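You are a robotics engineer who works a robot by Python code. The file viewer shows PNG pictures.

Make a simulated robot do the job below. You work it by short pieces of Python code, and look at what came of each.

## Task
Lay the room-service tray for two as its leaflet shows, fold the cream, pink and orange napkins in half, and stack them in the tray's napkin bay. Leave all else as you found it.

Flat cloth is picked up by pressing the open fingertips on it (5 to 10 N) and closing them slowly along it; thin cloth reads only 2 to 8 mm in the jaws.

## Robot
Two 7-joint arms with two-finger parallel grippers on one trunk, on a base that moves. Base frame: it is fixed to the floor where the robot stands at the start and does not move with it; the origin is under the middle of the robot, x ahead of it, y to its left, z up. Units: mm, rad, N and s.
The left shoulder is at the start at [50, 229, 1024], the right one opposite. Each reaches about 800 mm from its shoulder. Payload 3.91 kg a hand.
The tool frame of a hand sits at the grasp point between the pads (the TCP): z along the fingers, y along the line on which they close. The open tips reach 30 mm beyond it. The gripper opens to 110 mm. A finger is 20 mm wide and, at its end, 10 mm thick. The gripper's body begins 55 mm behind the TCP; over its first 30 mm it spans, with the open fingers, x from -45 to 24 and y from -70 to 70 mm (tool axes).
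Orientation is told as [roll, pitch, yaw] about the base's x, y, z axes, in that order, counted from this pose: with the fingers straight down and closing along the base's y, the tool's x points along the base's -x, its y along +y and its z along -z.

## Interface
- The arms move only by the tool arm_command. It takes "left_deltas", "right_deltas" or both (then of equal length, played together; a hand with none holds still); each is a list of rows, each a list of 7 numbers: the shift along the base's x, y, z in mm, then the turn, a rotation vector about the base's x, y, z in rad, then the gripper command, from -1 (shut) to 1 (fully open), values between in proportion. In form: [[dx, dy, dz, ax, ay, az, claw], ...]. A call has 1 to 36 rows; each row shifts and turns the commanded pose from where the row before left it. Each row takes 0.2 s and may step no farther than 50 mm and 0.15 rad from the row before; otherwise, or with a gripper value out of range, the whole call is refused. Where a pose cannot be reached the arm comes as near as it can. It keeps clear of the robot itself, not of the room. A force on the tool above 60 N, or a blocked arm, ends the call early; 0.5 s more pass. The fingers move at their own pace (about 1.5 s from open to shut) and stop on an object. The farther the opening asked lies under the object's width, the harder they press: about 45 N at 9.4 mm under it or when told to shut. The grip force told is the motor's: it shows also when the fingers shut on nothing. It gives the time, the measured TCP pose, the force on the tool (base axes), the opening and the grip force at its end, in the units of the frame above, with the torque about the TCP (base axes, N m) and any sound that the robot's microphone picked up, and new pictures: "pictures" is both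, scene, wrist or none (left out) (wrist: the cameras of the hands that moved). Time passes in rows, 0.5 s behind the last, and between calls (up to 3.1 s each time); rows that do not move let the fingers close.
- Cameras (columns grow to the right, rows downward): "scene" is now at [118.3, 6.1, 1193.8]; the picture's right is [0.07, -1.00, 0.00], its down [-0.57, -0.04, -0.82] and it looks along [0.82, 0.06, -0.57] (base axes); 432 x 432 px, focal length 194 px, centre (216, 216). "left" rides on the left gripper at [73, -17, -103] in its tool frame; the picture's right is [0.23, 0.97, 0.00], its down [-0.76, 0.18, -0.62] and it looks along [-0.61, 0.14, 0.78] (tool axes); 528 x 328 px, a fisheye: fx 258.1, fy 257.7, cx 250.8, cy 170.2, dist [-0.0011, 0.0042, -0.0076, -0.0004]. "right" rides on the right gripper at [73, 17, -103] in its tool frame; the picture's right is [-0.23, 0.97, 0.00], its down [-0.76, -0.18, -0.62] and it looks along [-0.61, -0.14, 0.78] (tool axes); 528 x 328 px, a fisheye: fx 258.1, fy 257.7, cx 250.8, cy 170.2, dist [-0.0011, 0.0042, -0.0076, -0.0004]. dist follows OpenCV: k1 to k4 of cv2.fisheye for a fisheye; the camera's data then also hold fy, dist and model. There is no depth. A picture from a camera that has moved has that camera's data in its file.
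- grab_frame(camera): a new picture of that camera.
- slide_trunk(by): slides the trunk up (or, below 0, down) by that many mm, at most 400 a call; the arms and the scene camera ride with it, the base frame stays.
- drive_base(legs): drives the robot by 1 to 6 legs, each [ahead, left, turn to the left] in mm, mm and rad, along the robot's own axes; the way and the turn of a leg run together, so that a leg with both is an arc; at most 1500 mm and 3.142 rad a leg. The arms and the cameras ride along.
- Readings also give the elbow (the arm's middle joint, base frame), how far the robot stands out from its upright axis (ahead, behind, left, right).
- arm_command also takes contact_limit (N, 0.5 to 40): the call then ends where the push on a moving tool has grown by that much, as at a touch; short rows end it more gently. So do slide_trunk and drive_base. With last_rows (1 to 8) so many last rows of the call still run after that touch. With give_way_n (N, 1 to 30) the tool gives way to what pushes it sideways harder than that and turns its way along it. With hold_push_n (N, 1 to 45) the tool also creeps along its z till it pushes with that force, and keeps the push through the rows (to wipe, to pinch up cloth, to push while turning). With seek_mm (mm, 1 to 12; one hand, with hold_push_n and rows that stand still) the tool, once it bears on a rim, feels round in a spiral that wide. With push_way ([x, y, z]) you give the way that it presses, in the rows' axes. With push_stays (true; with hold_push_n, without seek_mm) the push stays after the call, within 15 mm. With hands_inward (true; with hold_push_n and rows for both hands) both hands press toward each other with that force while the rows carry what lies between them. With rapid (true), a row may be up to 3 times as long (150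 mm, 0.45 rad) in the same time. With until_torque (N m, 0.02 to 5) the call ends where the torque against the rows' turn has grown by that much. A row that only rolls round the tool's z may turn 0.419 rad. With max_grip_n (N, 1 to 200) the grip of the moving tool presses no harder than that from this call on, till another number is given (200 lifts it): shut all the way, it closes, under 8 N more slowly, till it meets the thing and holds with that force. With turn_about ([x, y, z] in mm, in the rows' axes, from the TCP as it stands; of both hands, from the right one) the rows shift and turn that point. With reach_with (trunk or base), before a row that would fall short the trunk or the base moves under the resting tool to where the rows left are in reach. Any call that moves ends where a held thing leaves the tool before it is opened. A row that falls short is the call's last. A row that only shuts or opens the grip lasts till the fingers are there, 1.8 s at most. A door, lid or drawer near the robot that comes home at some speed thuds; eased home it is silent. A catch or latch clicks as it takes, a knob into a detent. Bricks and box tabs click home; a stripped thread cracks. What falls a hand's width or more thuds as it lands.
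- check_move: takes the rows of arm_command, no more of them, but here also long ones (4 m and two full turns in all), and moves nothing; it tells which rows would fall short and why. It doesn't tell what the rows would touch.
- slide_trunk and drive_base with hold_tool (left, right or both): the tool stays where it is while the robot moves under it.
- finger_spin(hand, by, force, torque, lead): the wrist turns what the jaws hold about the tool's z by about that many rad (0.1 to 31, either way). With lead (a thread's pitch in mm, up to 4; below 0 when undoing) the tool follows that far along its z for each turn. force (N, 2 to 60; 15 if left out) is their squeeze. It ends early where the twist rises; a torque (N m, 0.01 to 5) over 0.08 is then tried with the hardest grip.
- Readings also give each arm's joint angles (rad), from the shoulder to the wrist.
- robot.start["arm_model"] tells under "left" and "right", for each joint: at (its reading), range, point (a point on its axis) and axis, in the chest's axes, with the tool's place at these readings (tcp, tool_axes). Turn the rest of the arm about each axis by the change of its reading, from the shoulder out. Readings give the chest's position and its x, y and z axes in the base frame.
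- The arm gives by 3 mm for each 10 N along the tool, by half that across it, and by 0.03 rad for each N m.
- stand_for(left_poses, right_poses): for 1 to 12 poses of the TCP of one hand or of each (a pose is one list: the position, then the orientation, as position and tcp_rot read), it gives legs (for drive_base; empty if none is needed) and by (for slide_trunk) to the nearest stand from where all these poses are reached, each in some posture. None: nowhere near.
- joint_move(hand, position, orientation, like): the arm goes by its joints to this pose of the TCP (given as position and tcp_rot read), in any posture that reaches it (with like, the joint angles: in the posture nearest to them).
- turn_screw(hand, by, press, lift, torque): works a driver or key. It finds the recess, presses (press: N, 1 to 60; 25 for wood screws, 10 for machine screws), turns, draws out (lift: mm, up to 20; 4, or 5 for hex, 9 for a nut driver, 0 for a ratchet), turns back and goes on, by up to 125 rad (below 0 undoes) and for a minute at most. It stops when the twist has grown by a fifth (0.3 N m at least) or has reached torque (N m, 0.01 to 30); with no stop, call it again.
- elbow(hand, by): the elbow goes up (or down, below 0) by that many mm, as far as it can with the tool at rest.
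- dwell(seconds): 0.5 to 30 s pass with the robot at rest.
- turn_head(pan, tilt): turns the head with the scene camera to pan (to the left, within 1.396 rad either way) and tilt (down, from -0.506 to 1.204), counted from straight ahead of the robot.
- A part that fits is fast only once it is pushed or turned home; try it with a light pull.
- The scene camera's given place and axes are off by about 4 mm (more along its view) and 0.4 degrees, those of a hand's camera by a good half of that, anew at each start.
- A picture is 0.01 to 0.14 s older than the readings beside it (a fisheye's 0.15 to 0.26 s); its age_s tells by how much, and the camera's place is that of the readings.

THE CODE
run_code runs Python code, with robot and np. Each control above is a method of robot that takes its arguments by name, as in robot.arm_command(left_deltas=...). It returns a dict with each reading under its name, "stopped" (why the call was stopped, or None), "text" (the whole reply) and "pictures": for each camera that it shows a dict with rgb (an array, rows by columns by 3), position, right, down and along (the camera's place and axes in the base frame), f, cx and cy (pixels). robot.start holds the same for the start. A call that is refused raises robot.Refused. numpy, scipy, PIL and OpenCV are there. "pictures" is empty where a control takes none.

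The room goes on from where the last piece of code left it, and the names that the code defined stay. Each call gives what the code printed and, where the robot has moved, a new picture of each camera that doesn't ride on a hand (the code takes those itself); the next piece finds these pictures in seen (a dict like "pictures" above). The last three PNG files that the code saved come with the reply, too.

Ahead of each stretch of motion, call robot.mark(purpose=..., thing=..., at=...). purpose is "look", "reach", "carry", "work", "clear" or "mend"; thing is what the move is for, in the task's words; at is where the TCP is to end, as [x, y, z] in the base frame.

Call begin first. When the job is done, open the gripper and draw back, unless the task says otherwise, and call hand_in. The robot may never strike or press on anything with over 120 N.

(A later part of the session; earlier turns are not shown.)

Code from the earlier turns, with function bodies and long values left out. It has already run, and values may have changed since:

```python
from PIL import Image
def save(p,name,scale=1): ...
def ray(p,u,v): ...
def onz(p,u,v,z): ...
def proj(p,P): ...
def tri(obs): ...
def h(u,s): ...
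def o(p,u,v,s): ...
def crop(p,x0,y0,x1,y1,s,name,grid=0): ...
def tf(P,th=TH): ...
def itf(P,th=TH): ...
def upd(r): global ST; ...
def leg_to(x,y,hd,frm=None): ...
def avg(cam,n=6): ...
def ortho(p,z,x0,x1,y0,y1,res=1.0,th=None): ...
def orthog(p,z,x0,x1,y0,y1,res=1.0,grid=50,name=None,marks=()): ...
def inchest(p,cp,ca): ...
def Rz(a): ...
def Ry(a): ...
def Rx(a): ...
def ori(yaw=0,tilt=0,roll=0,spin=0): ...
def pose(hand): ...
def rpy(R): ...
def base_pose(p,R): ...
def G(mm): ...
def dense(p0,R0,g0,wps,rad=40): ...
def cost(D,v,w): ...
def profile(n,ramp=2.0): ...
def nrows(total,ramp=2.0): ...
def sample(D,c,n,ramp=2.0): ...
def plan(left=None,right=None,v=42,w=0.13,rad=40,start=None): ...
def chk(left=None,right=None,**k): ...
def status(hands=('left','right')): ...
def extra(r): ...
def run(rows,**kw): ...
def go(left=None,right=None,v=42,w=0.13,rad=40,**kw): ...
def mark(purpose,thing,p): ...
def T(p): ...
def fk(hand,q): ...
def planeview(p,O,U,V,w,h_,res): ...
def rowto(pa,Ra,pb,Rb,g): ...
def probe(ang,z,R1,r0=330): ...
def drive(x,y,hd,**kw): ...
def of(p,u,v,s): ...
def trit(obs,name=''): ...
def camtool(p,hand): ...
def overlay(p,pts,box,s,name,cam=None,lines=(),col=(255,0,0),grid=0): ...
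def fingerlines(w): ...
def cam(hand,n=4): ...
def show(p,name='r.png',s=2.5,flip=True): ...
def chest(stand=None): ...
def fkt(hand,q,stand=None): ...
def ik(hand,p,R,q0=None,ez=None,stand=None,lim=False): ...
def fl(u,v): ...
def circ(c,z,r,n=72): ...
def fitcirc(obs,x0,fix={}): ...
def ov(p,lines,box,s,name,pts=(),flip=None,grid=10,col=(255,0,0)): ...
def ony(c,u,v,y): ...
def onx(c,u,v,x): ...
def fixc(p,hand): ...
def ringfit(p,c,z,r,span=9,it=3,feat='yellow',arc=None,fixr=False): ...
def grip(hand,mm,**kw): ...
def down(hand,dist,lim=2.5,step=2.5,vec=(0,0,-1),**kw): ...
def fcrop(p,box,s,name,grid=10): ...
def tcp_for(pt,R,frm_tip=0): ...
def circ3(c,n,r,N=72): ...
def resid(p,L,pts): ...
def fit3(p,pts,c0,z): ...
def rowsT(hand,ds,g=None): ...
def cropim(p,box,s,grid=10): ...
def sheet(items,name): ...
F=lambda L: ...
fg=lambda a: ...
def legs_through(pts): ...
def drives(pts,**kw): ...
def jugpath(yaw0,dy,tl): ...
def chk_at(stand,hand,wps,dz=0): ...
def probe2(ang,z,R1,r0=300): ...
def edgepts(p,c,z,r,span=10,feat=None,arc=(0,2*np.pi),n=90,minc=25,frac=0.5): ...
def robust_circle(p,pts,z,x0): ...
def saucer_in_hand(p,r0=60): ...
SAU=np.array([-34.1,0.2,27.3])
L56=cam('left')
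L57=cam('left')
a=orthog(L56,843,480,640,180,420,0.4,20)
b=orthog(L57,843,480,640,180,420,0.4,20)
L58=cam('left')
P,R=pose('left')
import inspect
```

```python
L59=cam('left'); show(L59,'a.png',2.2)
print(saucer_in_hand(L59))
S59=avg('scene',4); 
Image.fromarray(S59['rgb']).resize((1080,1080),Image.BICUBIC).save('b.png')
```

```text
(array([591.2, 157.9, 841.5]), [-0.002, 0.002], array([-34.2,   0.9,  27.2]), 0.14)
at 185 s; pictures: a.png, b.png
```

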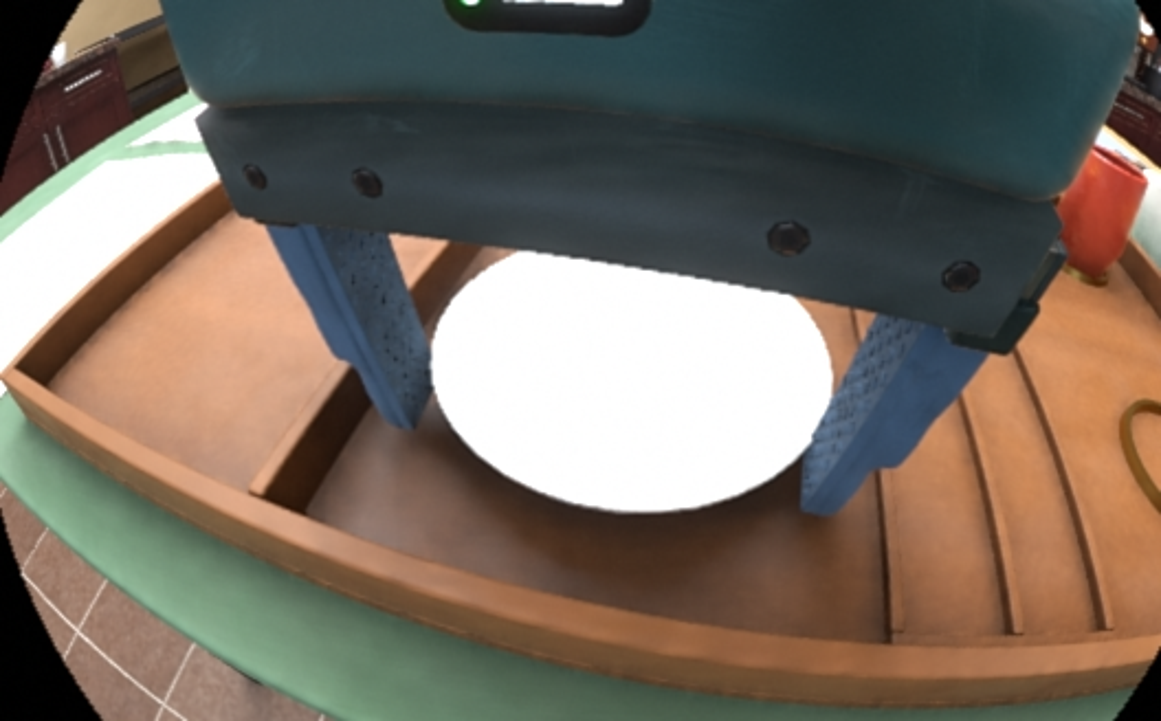

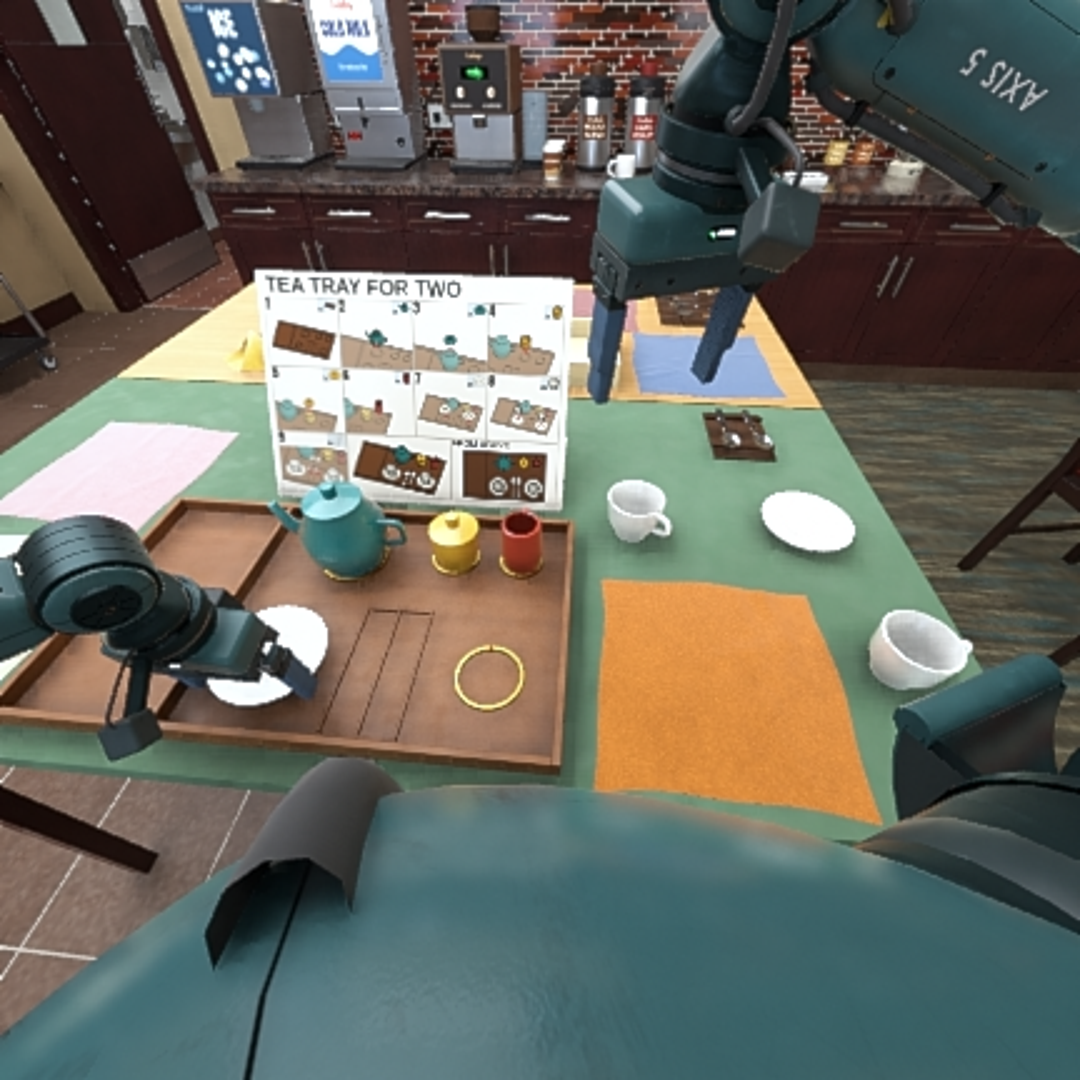

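```python
mark('clear','left saucer',pose('left')[0])
grip('left',110,max_grip_n=200)
L60=cam('left'); show(L60,'a.png',2.2)
print(saucer_in_hand(L60))
```

```text
>> left joints allow a turn about the tool's z of: [3.84, -2.618]
left p [552.9 157.  862.6] rpy [-0.0, -0.168, 0.0] F [ 0.2 -0.   0.2] T [-0.0, 0.04, 0.0] w 110.1 gf 0.0 q [1.25, 0.85, -1.51, 2.0, 1.2, -1.37, 0.73] elb [ 283.9  339.6 1077. ]
base [ 238.9 -175.2] 0.436 chest [ 238.6 -177.  1144.2] t 185.1 stopped None
(array([591.1, 157.9, 841.4]), [-0.0, 0.003], array([-34.2,   1. ,  27.3]), 0.12)
at 185 s; pictures: scene, a.png
```

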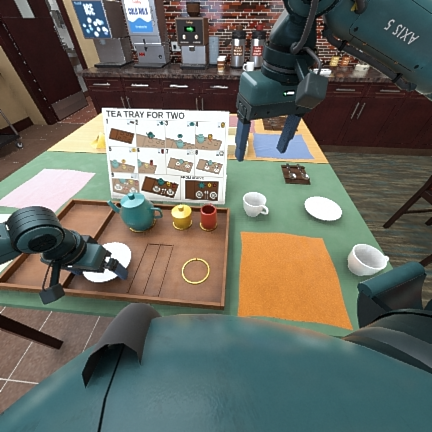

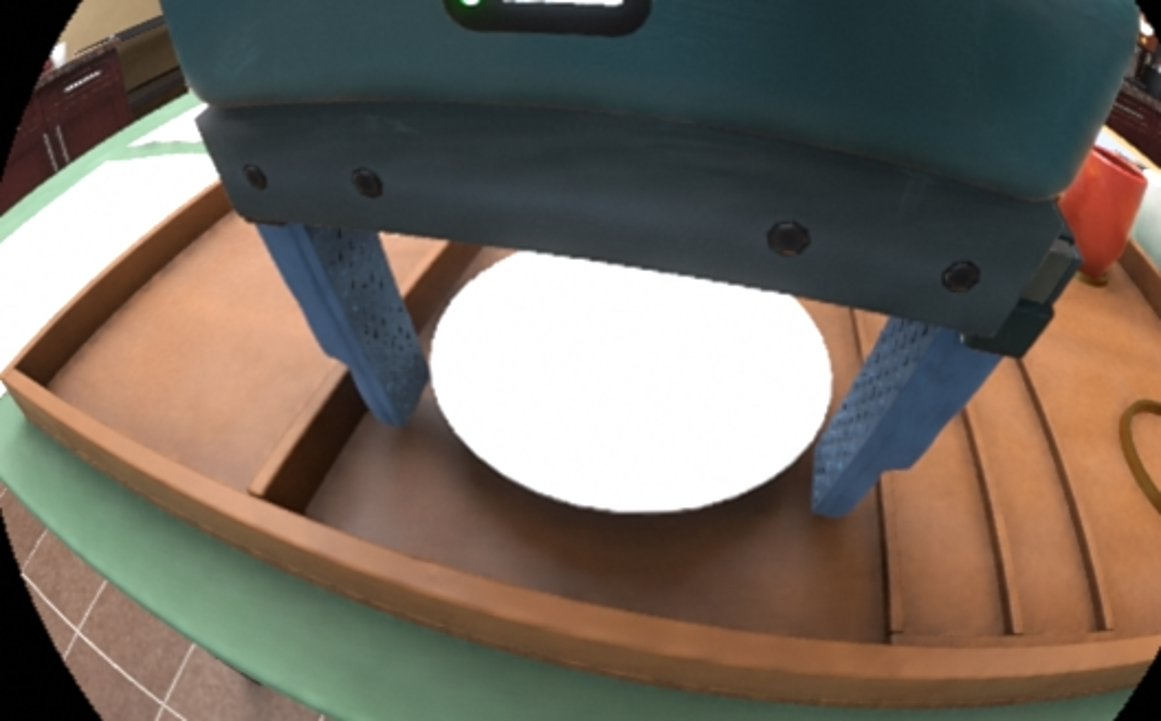

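```python
S60=avg('scene',6); R60=cam('right')
show(R60,'a.png',2.2)
orthog(S60,841,480,1200,-620,-100,res=0.8,grid=50,name='b.png')
e=edgepts(S60,(864,-478),841,60,span=16); print(robust_circle(S60,e,841,[864,-478,60]))
for z in (830,834,838):
    e=edgepts(R60,(864,-478),z,60,span=20); print(z,robust_circle(R60,e,z,[864,-478,60]))
```

```text
(array([ 862.7, -477.8,   60.1]), 90, 0.88)
830 (array([ 861.4, -487.2,   60. ]), 90, 0.38)
834 (array([ 858.7, -484.6,   59.3]), 90, 0.39)
838 (array([ 856.3, -482.2,   58.7]), 90, 0.34)
at 185 s; pictures: a.png, b.png
```

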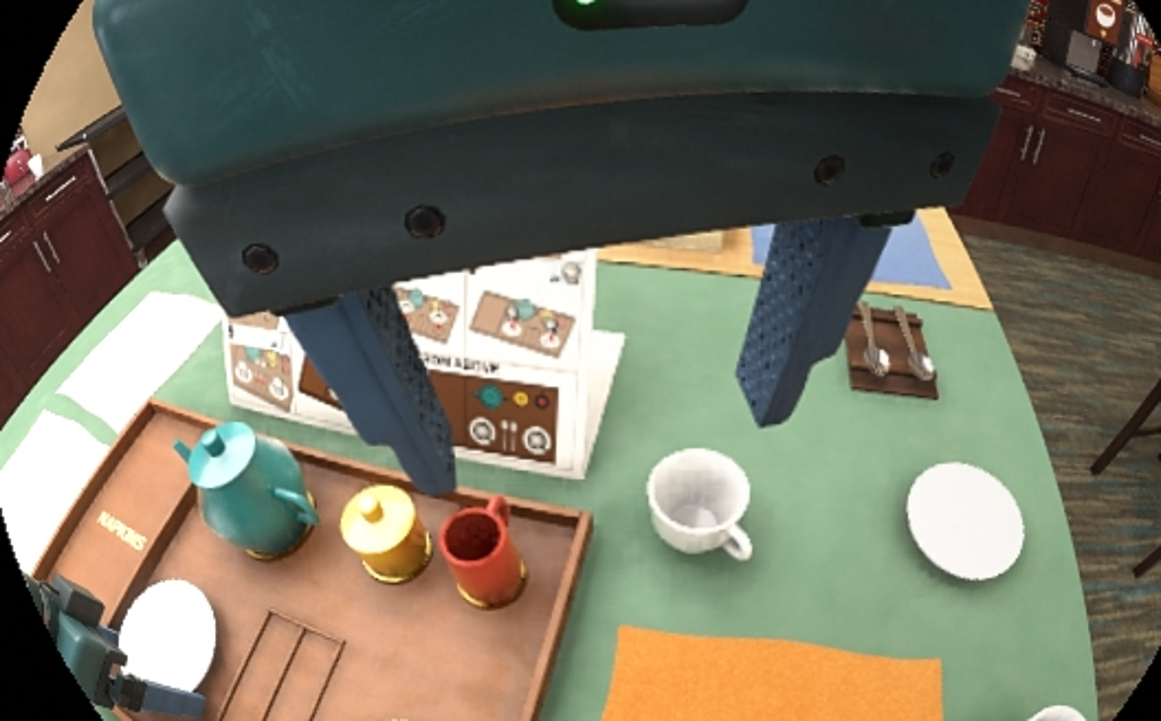

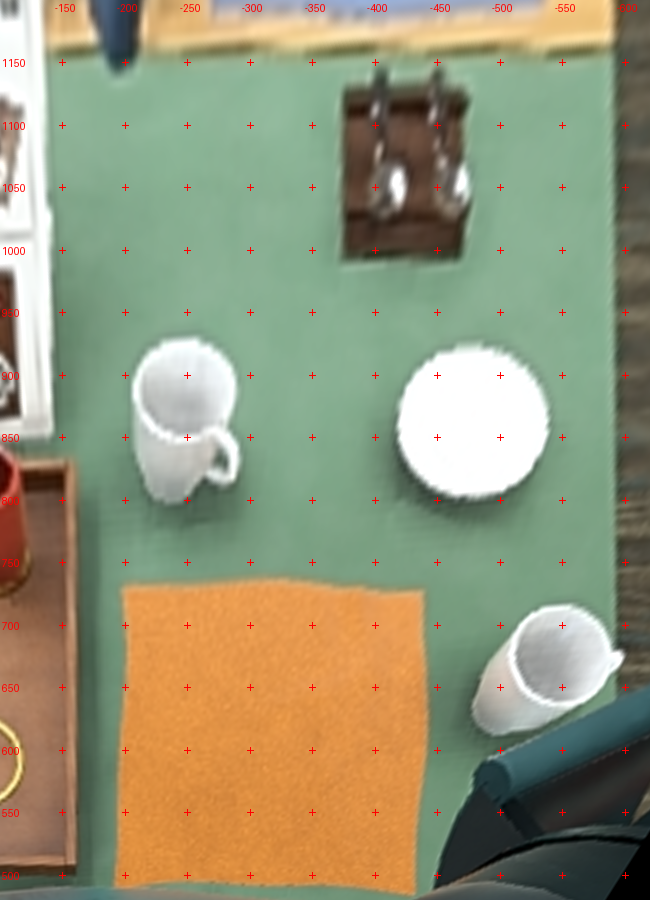

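```python
pl,Rl=pose('left')
wl=[(pl+[-10,0,28],Rl,110),(pl+[-25,10,90],Rl,110),(np.array([440,330,1030.]),ori(0.35,0.167),110)]
yw=-1.0; Rs=ori(yw,0.167); fw=np.array([np.cos(yw),np.sin(yw),0])
cS=np.array([860,-484,833.])
hov=cS-fw*62+[0,0,95]
wr=[(hov+[-30,50,90],ori(-0.7,0.167),110),(hov,Rs,110)]
print(chk(left=wl,right=wr))
tgt=np.array([594,-82+37.6,865.])
print(chk(right=wr+[(cS-fw*49+[0,0,21],Rs,110),(cS-fw*37+[0,0,140],Rs,110),(tgt+[0,0,130],ori(-1.6,0.167),110),(tgt,ori(-1.6,0.167),110)]))
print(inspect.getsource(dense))
```

```text
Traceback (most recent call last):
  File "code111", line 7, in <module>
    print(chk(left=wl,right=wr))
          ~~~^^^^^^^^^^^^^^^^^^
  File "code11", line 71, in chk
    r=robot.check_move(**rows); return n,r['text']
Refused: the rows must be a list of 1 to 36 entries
at 185 s; pictures: none, as the robot has not moved
```

```python
wl=[(pl+[-10,0,28],Rl,1.),(pl+[-25,10,90],Rl,1.),(np.array([440,330,1030.]),ori(0.35,0.167),1.)]
wr=[(hov+[-30,50,90],ori(-0.7,0.167),1.),(hov,Rs,1.)]
print(chk(left=wl,right=wr))
print(chk(right=wr+[(cS-fw*49+[0,0,21],Rs,1),(cS-fw*37+[0,0,140],Rs,1),(tgt+[0,0,130],ori(-1.6,0.167),1),(tgt,ori(-1.6,0.167),1)]))
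```

```text
(14, 'every row is in reach')
Traceback (most recent call last):
  File "code113", line 4, in <module>
    print(chk(right=wr+[(cS-fw*49+[0,0,21],Rs,1),(cS-fw*37+[0,0,140],Rs,1),(tgt+[0,0,130],ori(-1.6,0.167),1),(tgt,ori(-1.6,0.167),1)]))
                                                                            ^^^
NameError: name 'tgt' is not defined
at 185 s; pictures: scene
```

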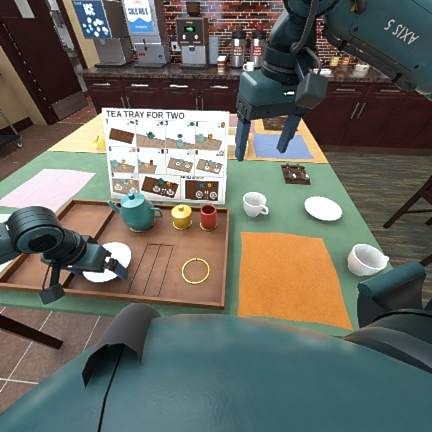

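```python
tgt=np.array([594,-82+37.6,865.])
print(chk(right=wr+[(cS-fw*49+[0,0,21],Rs,1),(cS-fw*37+[0,0,140],Rs,1),(tgt+[0,0,130],ori(-1.6,0.167),1),(tgt,ori(-1.6,0.167),1)]))
```

```text
(31, 'every row is in reach')
at 185 s; pictures: scene
```

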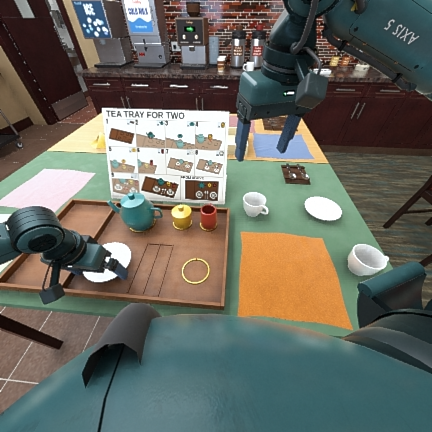

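```python
mark('reach','right saucer',hov)
go(left=wl,right=wr,rad=[15,40,40])
R61=cam('right'); show(R61,'a.png',2.2)
L61=cam('left'); show(L61,'b.png',2.2)
for z in (830,833,836):
    e=edgepts(R61,(860,-484),z,60,span=20); print(z,robust_circle(R61,e,z,[864,-478,60]))
S61=avg('scene',6)
e=edgepts(S61,(593,157),848,60,span=16); print(robust_circle(S61,e,848,[593,157,60]))
```

```text
>> left joints allow a turn about the tool's z of: [3.491, -2.443]
  >> right joints allow a turn about the tool's z of: [4.363, -1.571]
left p [ 439.5  330.5 1029.9] rpy [-0.002, -0.166, 0.351] F [ 0.5  0.2 -0.3] T [-0.03, 0.06, -0.01] w 110.1 gf 0.0 q [1.47, 1.41, -1.21, 2.03, 1.59, -1.67, 0.53] elb [ 120.2  355.5 1145.2]
right p [ 826.9 -432.6  927.7] rpy [-0.002, -0.169, -1.0] F [-0.5  0.6  0.5] T [-0.08, -0.04, 0.01] w 109.4 gf 0.2 q [1.54, 1.37, -1.63, 1.7, -1.75, 1.52, -1.36] elb [ 582.2 -600.3 1141. ]
base [ 238.8 -175.2] 0.436 chest [ 238.5 -177.  1144.7] t 188.3 stopped None
830 (array([ 861.6, -487.7,   60.2]), 90, 0.19)
833 (array([ 860.5, -485.5,   59.3]), 90, 0.2)
836 (array([ 859.3, -483.2,   58.3]), 90, 0.2)
(array([595.6, 153.4,  60. ]), 90, 0.54)
at 188 s; pictures: scene, a.png, b.png
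```

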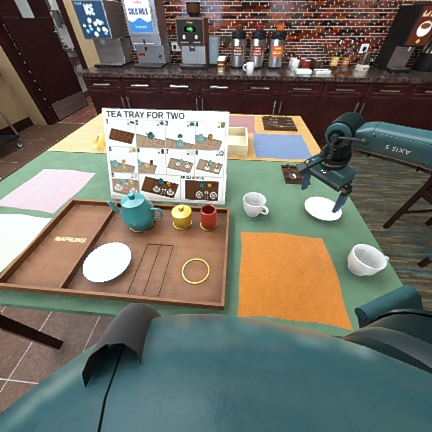

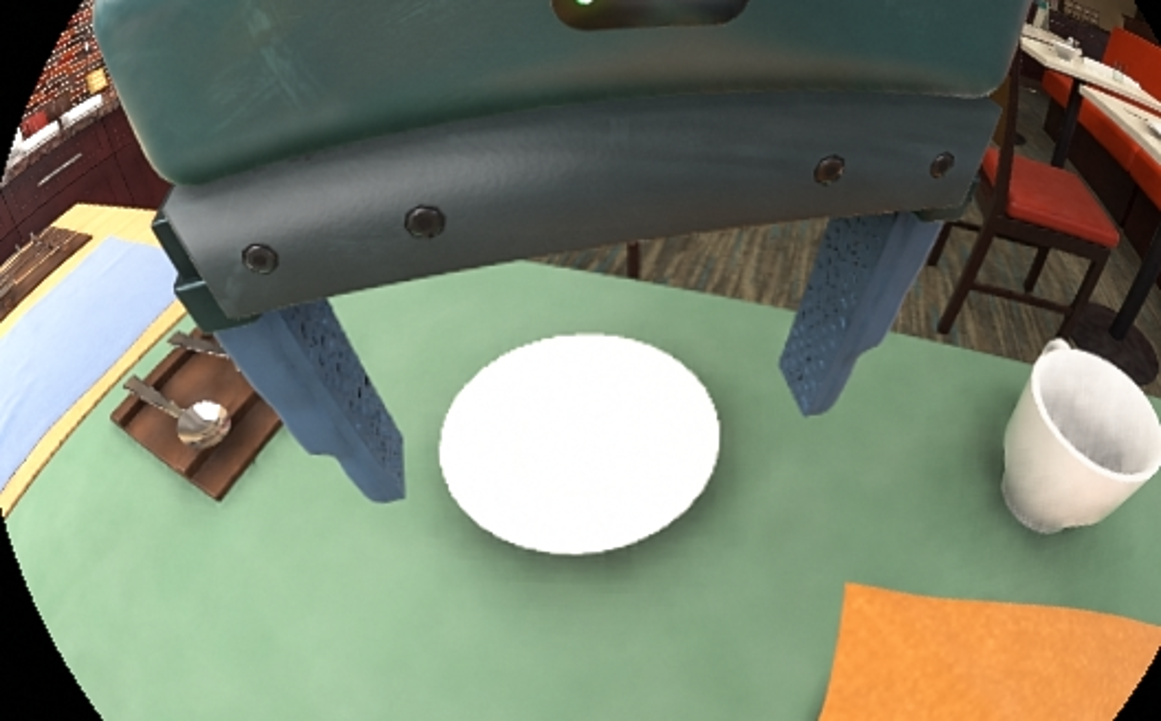

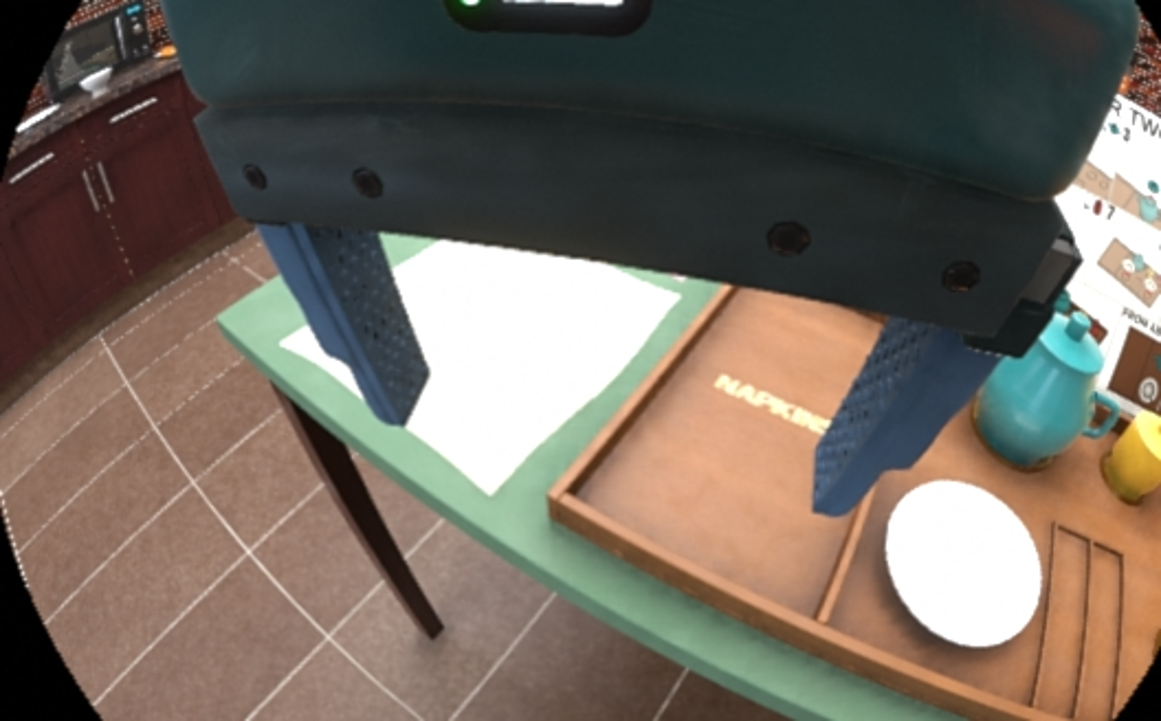

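```python
cS=np.array([861.5,-487.5,830.5])
g1=cS-fw*49+[0,0,21]; g2=cS-fw*40+[0,0,21]
mark('reach','right saucer',g2)
go(right=[(g1+[0,0,22],Rs,1.)],v=30)
R62=cam('right'); show(R62,'a.png',2.2)
for z in (828,830.5,833):
    e=edgepts(R62,cS[:2],z,60,span=14); print(z,robust_circle(R62,e,z,[864,-478,60]))
```

```text
>> right joints allow a turn about the tool's z of: [4.363, -1.571]
right p [ 834.8 -446.1  873.7] rpy [-0.002, -0.171, -0.996] F [-0.2  0.2  0.3] T [-0.02, -0.01, 0.02] w 109.4 gf 0.0 q [1.43, 1.35, -1.67, 1.63, -1.79, 1.37, -1.39] elb [ 585.5 -596.1 1131.2]
base [ 238.8 -175.2] 0.436 chest [ 238.6 -177.  1144.7] t 189.4 stopped None
828 (array([ 862. , -486.7,   59.5]), 90, 0.19)
830.5 (array([ 860.8, -484.4,   58.4]), 90, 0.2)
833 (array([ 859.6, -482. ,   57.3]), 90, 0.21)
at 189 s; pictures: scene, a.png
```

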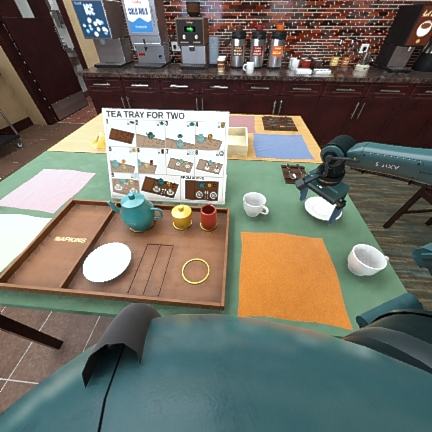

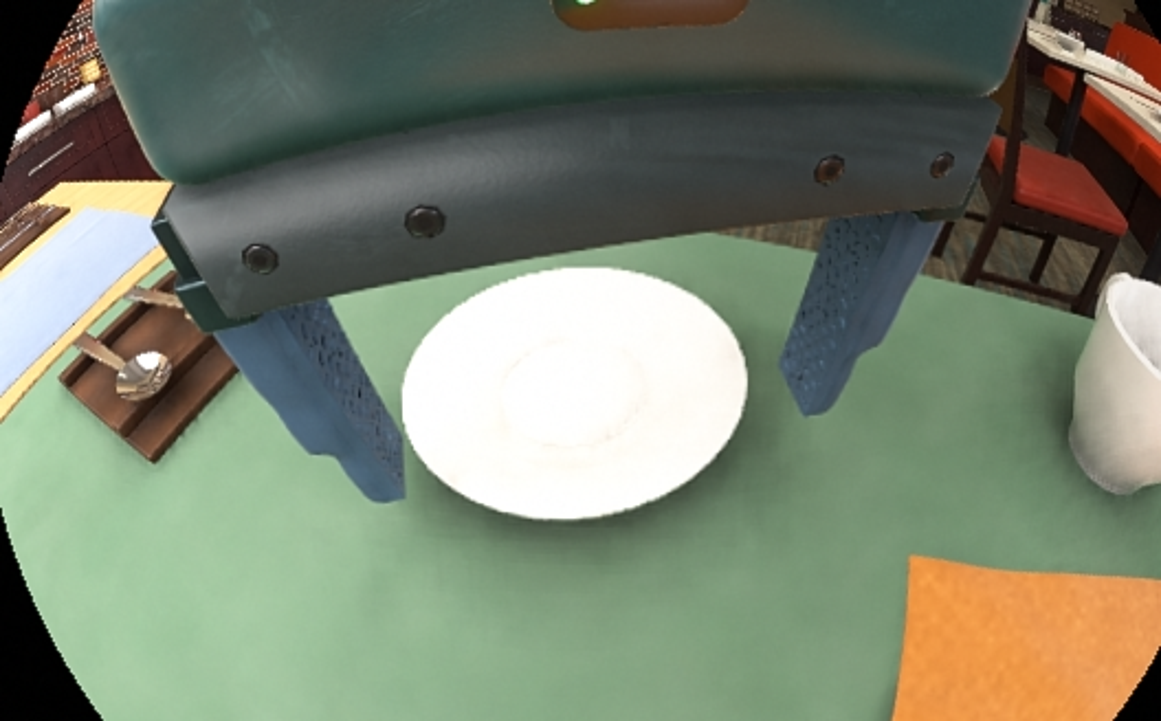

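```python
cS=np.array([862.0,-486.7,828.5])
g1=cS-fw*49+[0,0,21]; g2=cS-fw*39.5+[0,0,21]
go(right=[(g1,Rs,1.),(g2,Rs,1.)],v=8,rad=6,contact_limit=4)
R63=cam('right'); show(R63,'a.png',2.2)
print(saucer_in_hand(R63))
for z in (826,828.5,831):
    e=edgepts(R63,cS[:2],z,60,span=14); print(z,robust_circle(R63,e,z,[864,-478,60]))
```

```text
>> right joints allow a turn about the tool's z of: [4.363, -1.571]
right p [ 840.  -452.7  849.8] rpy [0.001, -0.162, -1.005] F [0.  1.8 1. ] T [-0.05, 0.09, -0.03] w 109.4 gf 0.1 q [1.38, 1.33, -1.68, 1.57, -1.78, 1.3, -1.4] elb [ 588.9 -593.4 1125.1]
base [ 238.8 -175.2] 0.436 chest [ 238.6 -177.  1144.7] t 191.2 stopped None
(array([ 863. , -488. ,  833.4]), [0.005, 0.013], array([-38.9,   0.4,  23. ]), 0.21)
826 (array([ 866.7, -496.1,   64.2]), 81, 0.29)
828.5 (array([ 865.4, -493.5,   62.9]), 74, 0.3)
831 (array([ 864. , -490.6,   61.4]), 70, 0.29)
at 191 s; pictures: scene, a.png
```

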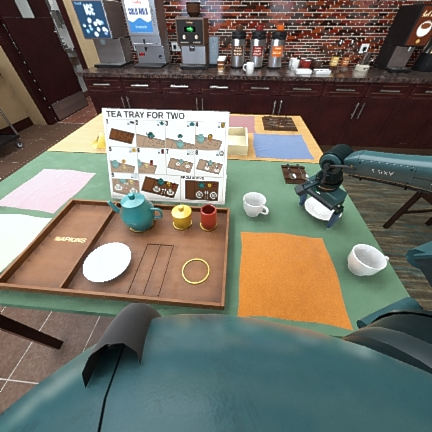

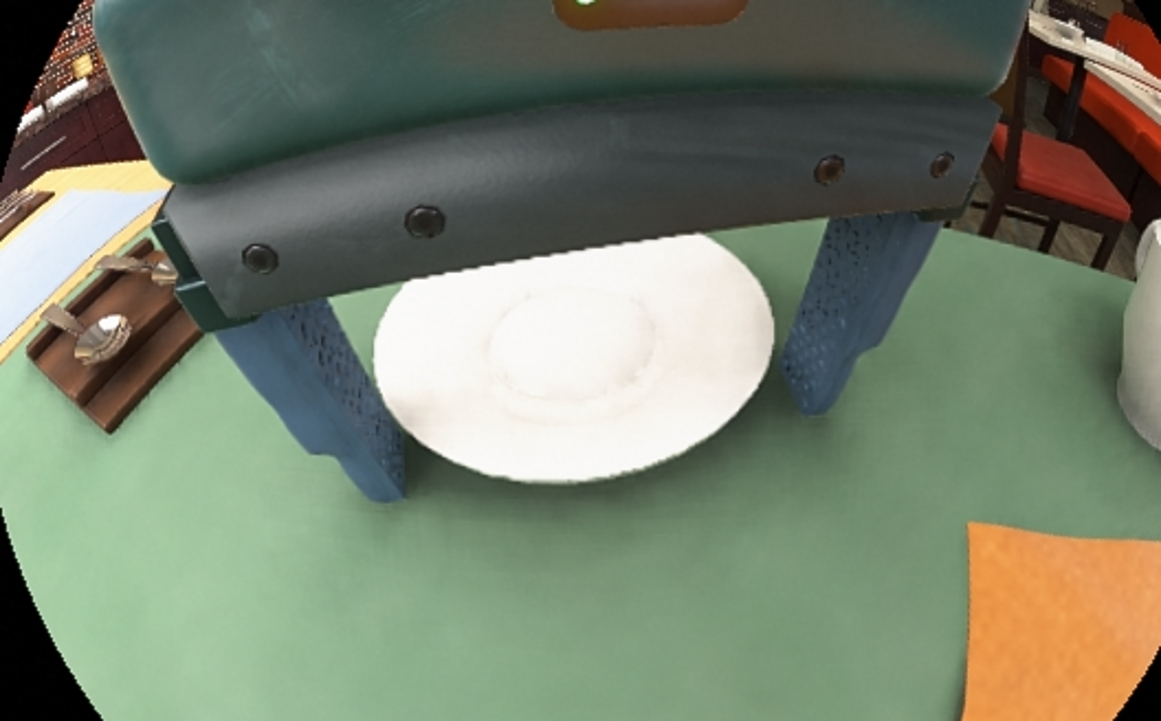

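```python
q=robot.grab_frame(camera='right'); print(q['text'][:600]); print(q['pictures']['right'].get('age_s'))
R64=cam('right'); print(saucer_in_hand(R64)); print(R62.get('age_s'),R61.get('age_s'))
```

```text
taken
0.235
(array([ 863. , -488. ,  833.4]), [0.006, 0.013], array([-38.9,   0.4,  23. ]), 0.21)
0.237 0.205
at 191 s; pictures: none, as the robot has not moved
```

```python
P,R=pose('right'); d=R@np.array([-4.3,0.3,-3.3]); print(d)
rows=rowsT('right',[d/2,d/2,[0,0,0]]); run(rows); status(['right'])
R65=cam('right'); print(saucer_in_hand(R65))
```

```text
[ 2.2 -3.   4. ]
  >> right joints allow a turn about the tool's z of: [4.363, -1.571]
right p [ 842.6 -456.2  853.3] rpy [0.001, -0.162, -1.005] F [ 0.3  0.8 -0.2] T [-0.05, 0.03, 0.02] w 109.4 gf 0.4 q [1.39, 1.33, -1.68, 1.56, -1.78, 1.31, -1.42] elb [ 587.7 -593.7 1125.9]
base [ 238.8 -175.2] 0.436 chest [ 238.6 -177.  1144.7] t 191.9 stopped None
(array([ 862.2, -488.5,  834.1]), [-0.004, -0.004], array([-34.2,  -0.8,  25. ]), 0.17)
at 192 s; pictures: scene
```

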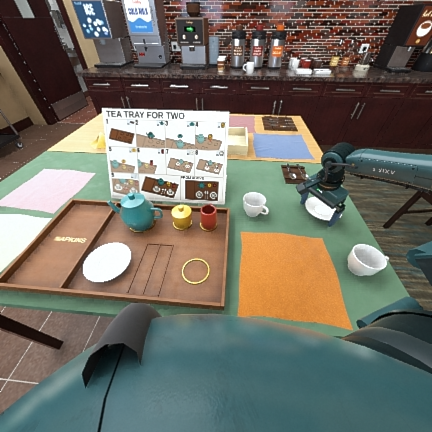

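```python
grip('right',None,max_grip_n=35)
R66=cam('right'); show(R66,'a.png',2.2); print(saucer_in_hand(R66))
```

```text
>> right joints allow a turn about the tool's z of: [4.363, -1.571]
right p [ 842.8 -456.   853.6] rpy [0.001, -0.164, -1.005] F [-0.3  0.5  0.6] T [-0.03, 0.0, 0.01] w 106.9 gf 30.3 q [1.39, 1.33, -1.68, 1.56, -1.78, 1.31, -1.42] elb [ 587.7 -593.7 1125.9]
base [ 238.8 -175.2] 0.436 chest [ 238.5 -177.  1144.7] t 192.7 stopped None
(array([ 861.3, -488.7,  833.3]), [0.006, 0.013], array([-33.7,  -1.9,  26.2]), 0.16)
at 193 s; pictures: scene, a.png
```

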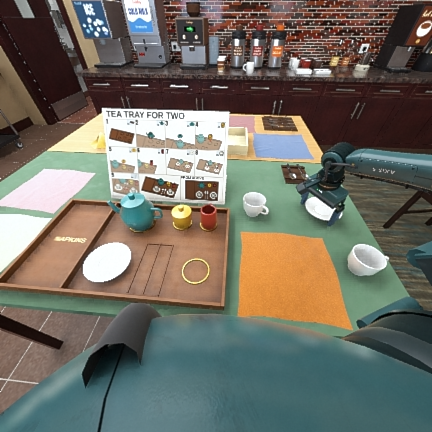

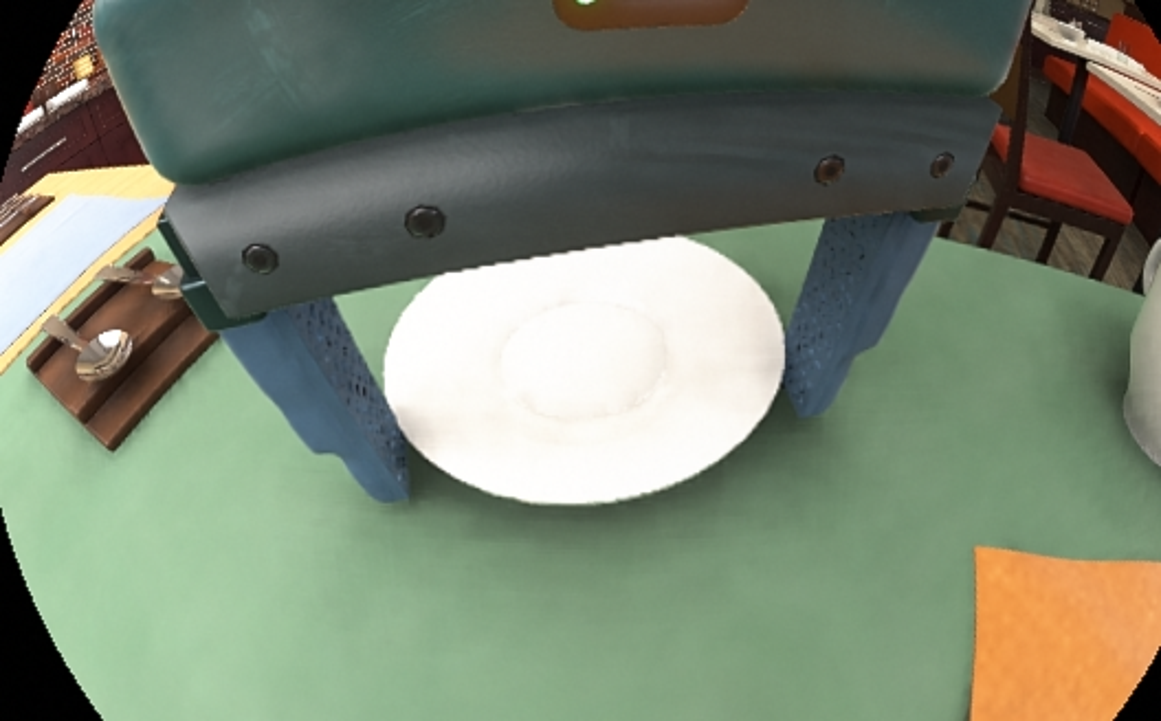

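```python
SAU=np.array([-33.7,-1.9,26.2])
P,R=pose('right'); Rp=ori(-1.6,0.167)
cR=np.array([591.,-80.,841.]); tgt=cR-Rp@SAU; print(tgt)
wr=[(P+[0,0,25],R,-1),(P+[-40,60,125],ori(-1.1,0.167),-1),(tgt+[0,0,125],Rp,-1)]
print(chk(right=wr))
mark('carry','right saucer',tgt)
rows=plan(right=wr,v=34,w=0.09,rad=[12,50,40]); rows['right_deltas'].append([0,0,0,0,0,0,-1.]); run(rows); status(['right'])
R67=cam('right'); show(R67,'a.png',2.2); print(saucer_in_hand(R67))
```

```text
[594.  -42.5 861.2]
(16, 'every row is in reach')
  >> right joints allow a turn about the tool's z of: [2.618, -3.316]
right p [593.2 -42.3 986.3] rpy [0.004, -0.167, -1.595] F [-0.1  0.6 -0.7] T [-0.04, 0.0, 0.02] w 106.9 gf 30.5 q [1.65, 0.29, -1.55, 1.79, -1.43, 1.76, 0.4] elb [ 684.2 -297.  1162.9]
base [ 238.8 -175.3] 0.436 chest [ 238.7 -176.8 1140. ] t 196.9 stopped None
(array([590.9, -80.4, 966.1]), [0.011, 0.012], array([-34.2,  -1.5,  26.3]), 0.2)
at 197 s; pictures: scene, a.png
```

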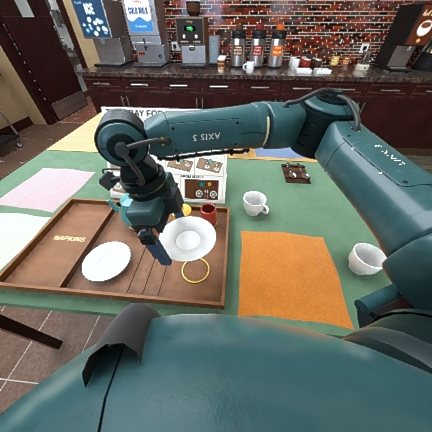

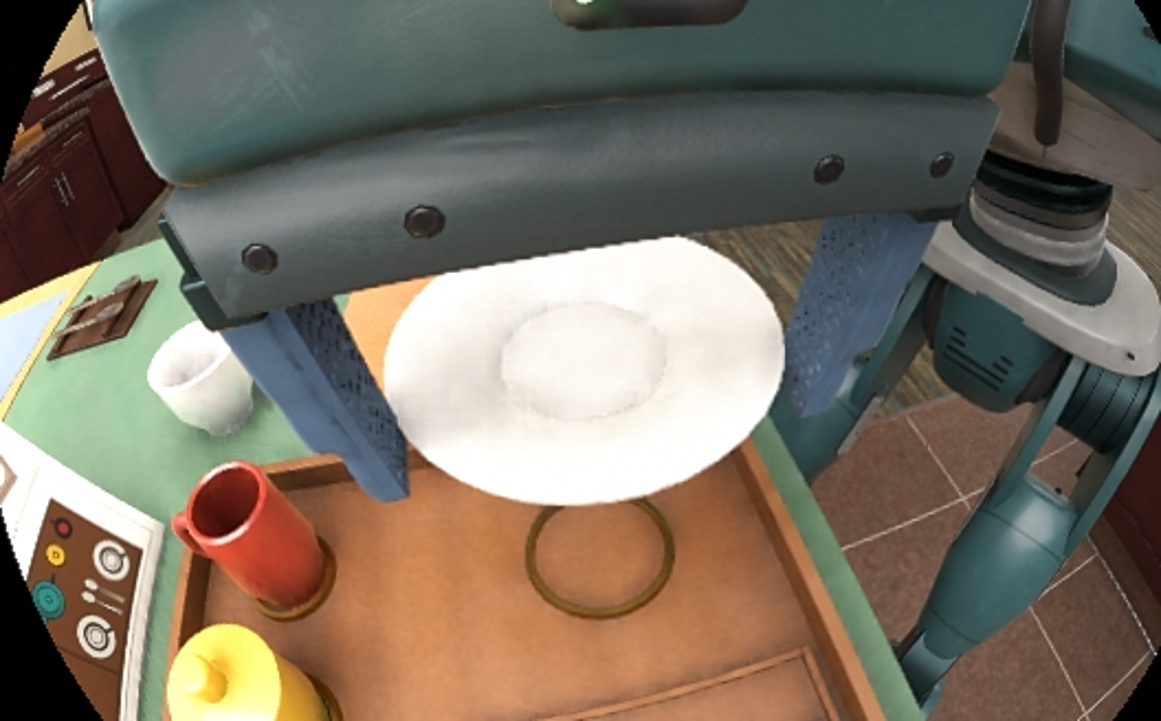

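```python
for z in (822,824,826,828):
    print(z,ringfit(R67,(590,-82),z,34.2,span=12,feat=fg,arc=(-0.9,4.0)))
S67=avg('scene',6)
print('scene ring',ringfit(S67,(594,-82),834,34.2,span=12))
print('scene ring60',ringfit(S60,(594,-82),834,34.2,span=12))
for z in (970,973,976):
    e=edgepts(S67,(594,-82),z,60,span=14); print(z,robust_circle(S67,e,z,[594,-82,60]))
orthog(R67,826,490,700,-160,60,res=0.3,grid=20,name='a.png')
```

```text
822 (array([592. , -82.5]), np.float64(34.54697078742449), 60, 0.1017813458254615)
824 (array([592.1, -81.5]), np.float64(34.2733833272761), 60, 0.09983813893304117)
826 (array([592.3, -80.5]), np.float64(33.99997385873288), 60, 0.09763438387243895)
828 (array([592.4, -79.5]), np.float64(33.726458040763895), 60, 0.09596366591638628)
scene ring (array([594.6, -81.1]), np.float64(33.85396673561149), 69, 0.2435919483159097)
scene ring60 (array([595.1, -80.8]), np.float64(34.15261404037632), 72, 0.11596067184500924)
970 (array([596.1, -74.8,  60. ]), 90, 0.42)
973 (array([593.8, -75.6,  59.4]), 90, 0.38)
976 (array([591.5, -76.4,  58.8]), 90, 0.37)
at 197 s; pictures: a.png
```

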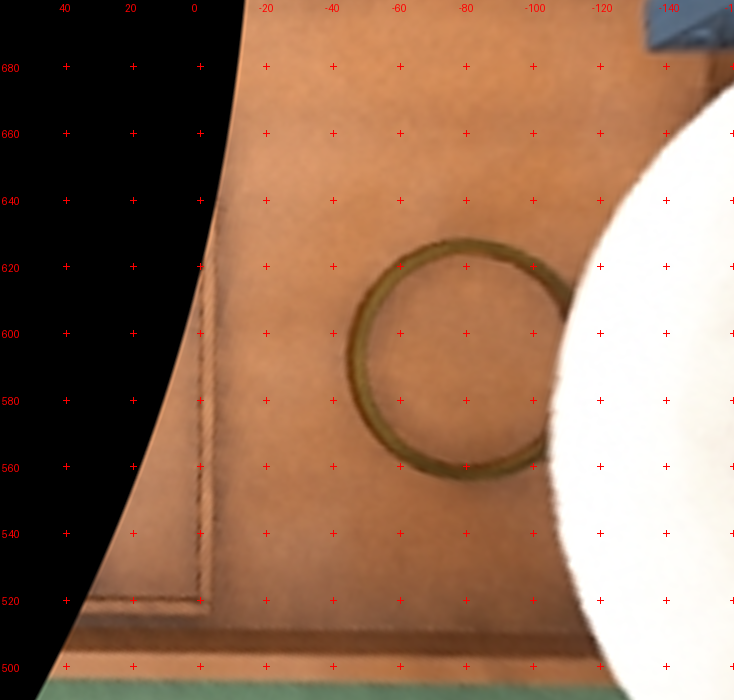

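```python
SAU=np.array([-34.0,-1.6,26.3])
P,R=pose('right'); Rp=ori(-1.597,0.177)
cR=np.array([592.1,-82.3,849.]); tgt=cR-Rp@SAU; print(tgt)
rows=plan(right=[(tgt,Rp,-1)],v=26); rows['right_deltas']+=[[0,0,0,0,0,0,-1.]]; run(rows); status(['right'])
R68=cam('right'); show(R68,'a.png',2.2); print(saucer_in_hand(R68))
S68=avg('scene',6)
for z in (853,856,859):
    e=edgepts(S68,(594,-82),z,60,span=14); print(z,robust_circle(S68,e,z,[594,-82,60]))
e=edgepts(S68,(593,157),848,60,span=16); print('left saucer',robust_circle(S68,e,848,[593,157,60]))
orthog(S68,856,490,700,-170,40,res=0.3,grid=20,name='b.png')
```

```text
[594.7 -44.3 868.9]
  >> right joints allow a turn about the tool's z of: [2.618, -3.316]
right p [594.3 -44.1 868.4] rpy [0.005, -0.176, -1.602] F [-0.2  0.3 -0.8] T [0.0, -0.01, 0.03] w 106.7 gf 30.6 q [1.46, 0.28, -1.71, 1.76, -1.65, 1.59, 0.39] elb [ 681.7 -294.7 1102. ]
base [ 238.8 -175.2] 0.436 chest [ 238.7 -176.8 1140. ] t 198.8 stopped None
(array([591.9, -82.7, 849. ]), [0.01, 0.019], array([-34.6,  -1.3,  25.8]), 0.14)
853 (array([595.7, -76.4,  59.8]), 90, 0.5)
856 (array([594. , -77.1,  59.4]), 90, 0.5)
859 (array([592.3, -78. ,  58.7]), 90, 0.65)
left saucer (array([595.5, 153.5,  59.9]), 90, 0.44)
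at 199 s; pictures: scene, a.png, b.png
```

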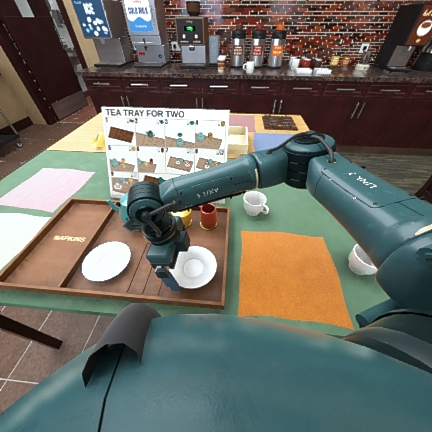

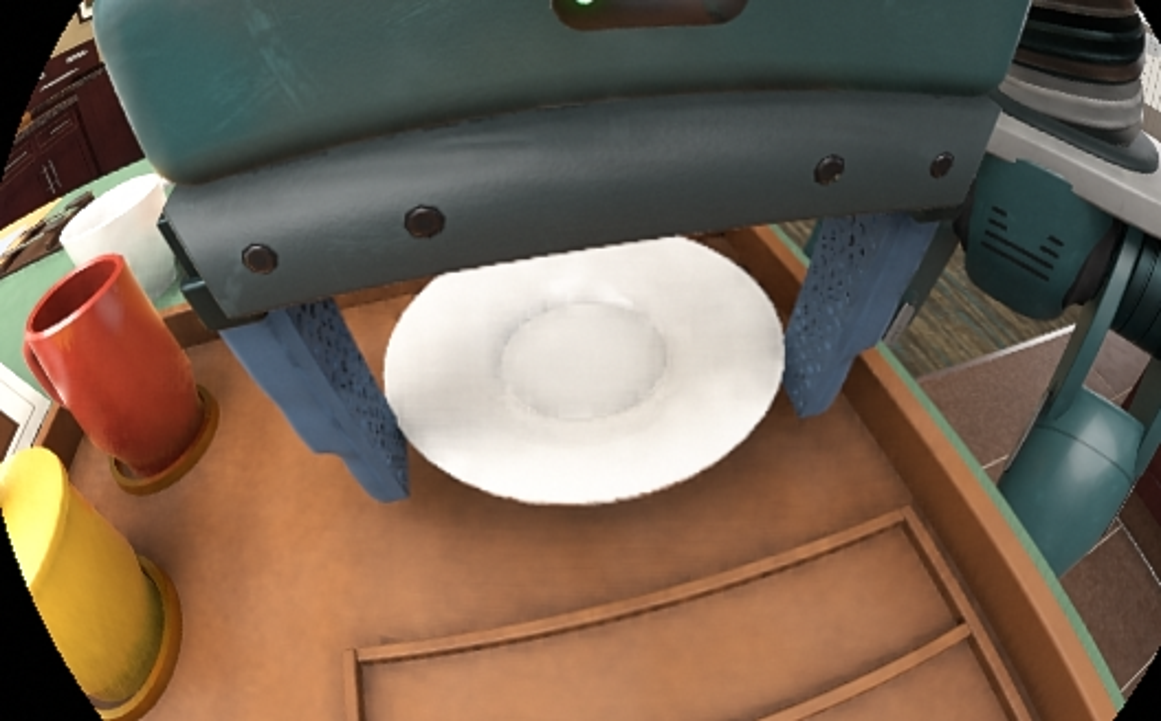

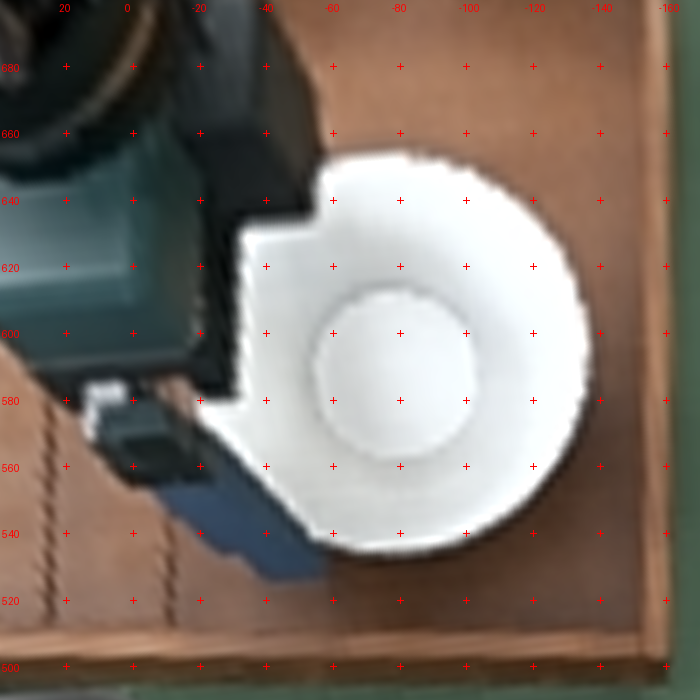

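```python
rows=rowsT('right',[[0.1,-2,-1],[0.1,-1.8,-1.5]]+[[0,0,-1.6]]*8)
r=run(rows,contact_limit=2.2); status(['right'])
R69=cam('right'); print(saucer_in_hand(R69))
S69=avg('scene',6)
for z in (845,848,851):
    e=edgepts(S69,(594,-82),z,60,span=14); print(z,robust_circle(S69,e,z,[594,-82,60]))
```

```text
>> right joints allow a turn about the tool's z of: [2.618, -3.316]
  >> stopped in row 9 (right hand): the force on the tool changed by as much as was asked; the commanded pose now lies on the row's line, as far along as the tool got
STOPPED stopped in row 9 (right hand): the force on the tool changed by as much as was asked; the commanded pose now lies on the row's line, as far along as the tool got
right p [595.  -48.  859.1] rpy [0.005, -0.176, -1.604] F [-0.1  0.3  0.7] T [-0.05, 0.01, 0.03] w 106.7 gf 30.4 q [1.44, 0.29, -1.72, 1.76, -1.67, 1.57, 0.39] elb [ 681.2 -297.9 1098. ]
base [ 238.8 -175.2] 0.436 chest [ 238.6 -176.9 1140. ] t 201.0 stopped stopped in row 9 (right hand): the force on the tool changed by as much as was asked; the commanded pose now lies on the row's line, as far along as the tool got
(array([592.3, -86.6, 839.3]), [0.009, 0.016], array([-34.6,  -1.5,  26.3]), 0.13)
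845 (array([595.3, -80.5,  59.7]), 85, 0.5)
848 (array([593.7, -80.9,  59.4]), 81, 0.39)
851 (array([592. , -81.4,  59. ]), 76, 0.32)
at 201 s; pictures: scene
```

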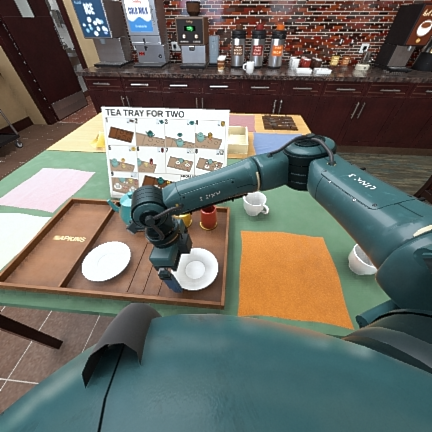

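```python
mark('clear','right saucer',pose('right')[0])
run({'right_deltas':[[0,0,0,0,0,0,1.]]*2},max_grip_n=200); status(['right'])
R70=cam('right'); print(saucer_in_hand(R70)); show(R70,'a.png',2.2)
```

```text
>> right joints allow a turn about the tool's z of: [2.618, -3.316]
right p [595.  -48.  859.1] rpy [0.005, -0.176, -1.604] F [-0.   0.8  0.5] T [-0.11, 0.01, 0.03] w 110.1 gf 0.1 q [1.44, 0.29, -1.72, 1.76, -1.67, 1.57, 0.39] elb [ 681.2 -297.9 1098. ]
base [ 238.8 -175.2] 0.436 chest [ 238.6 -176.8 1140. ] t 201.6 stopped None
(array([592.4, -86.7, 839.1]), [0.008, 0.004], array([-34.7,  -1.5,  26.4]), 0.15)
at 202 s; pictures: scene, a.png
```

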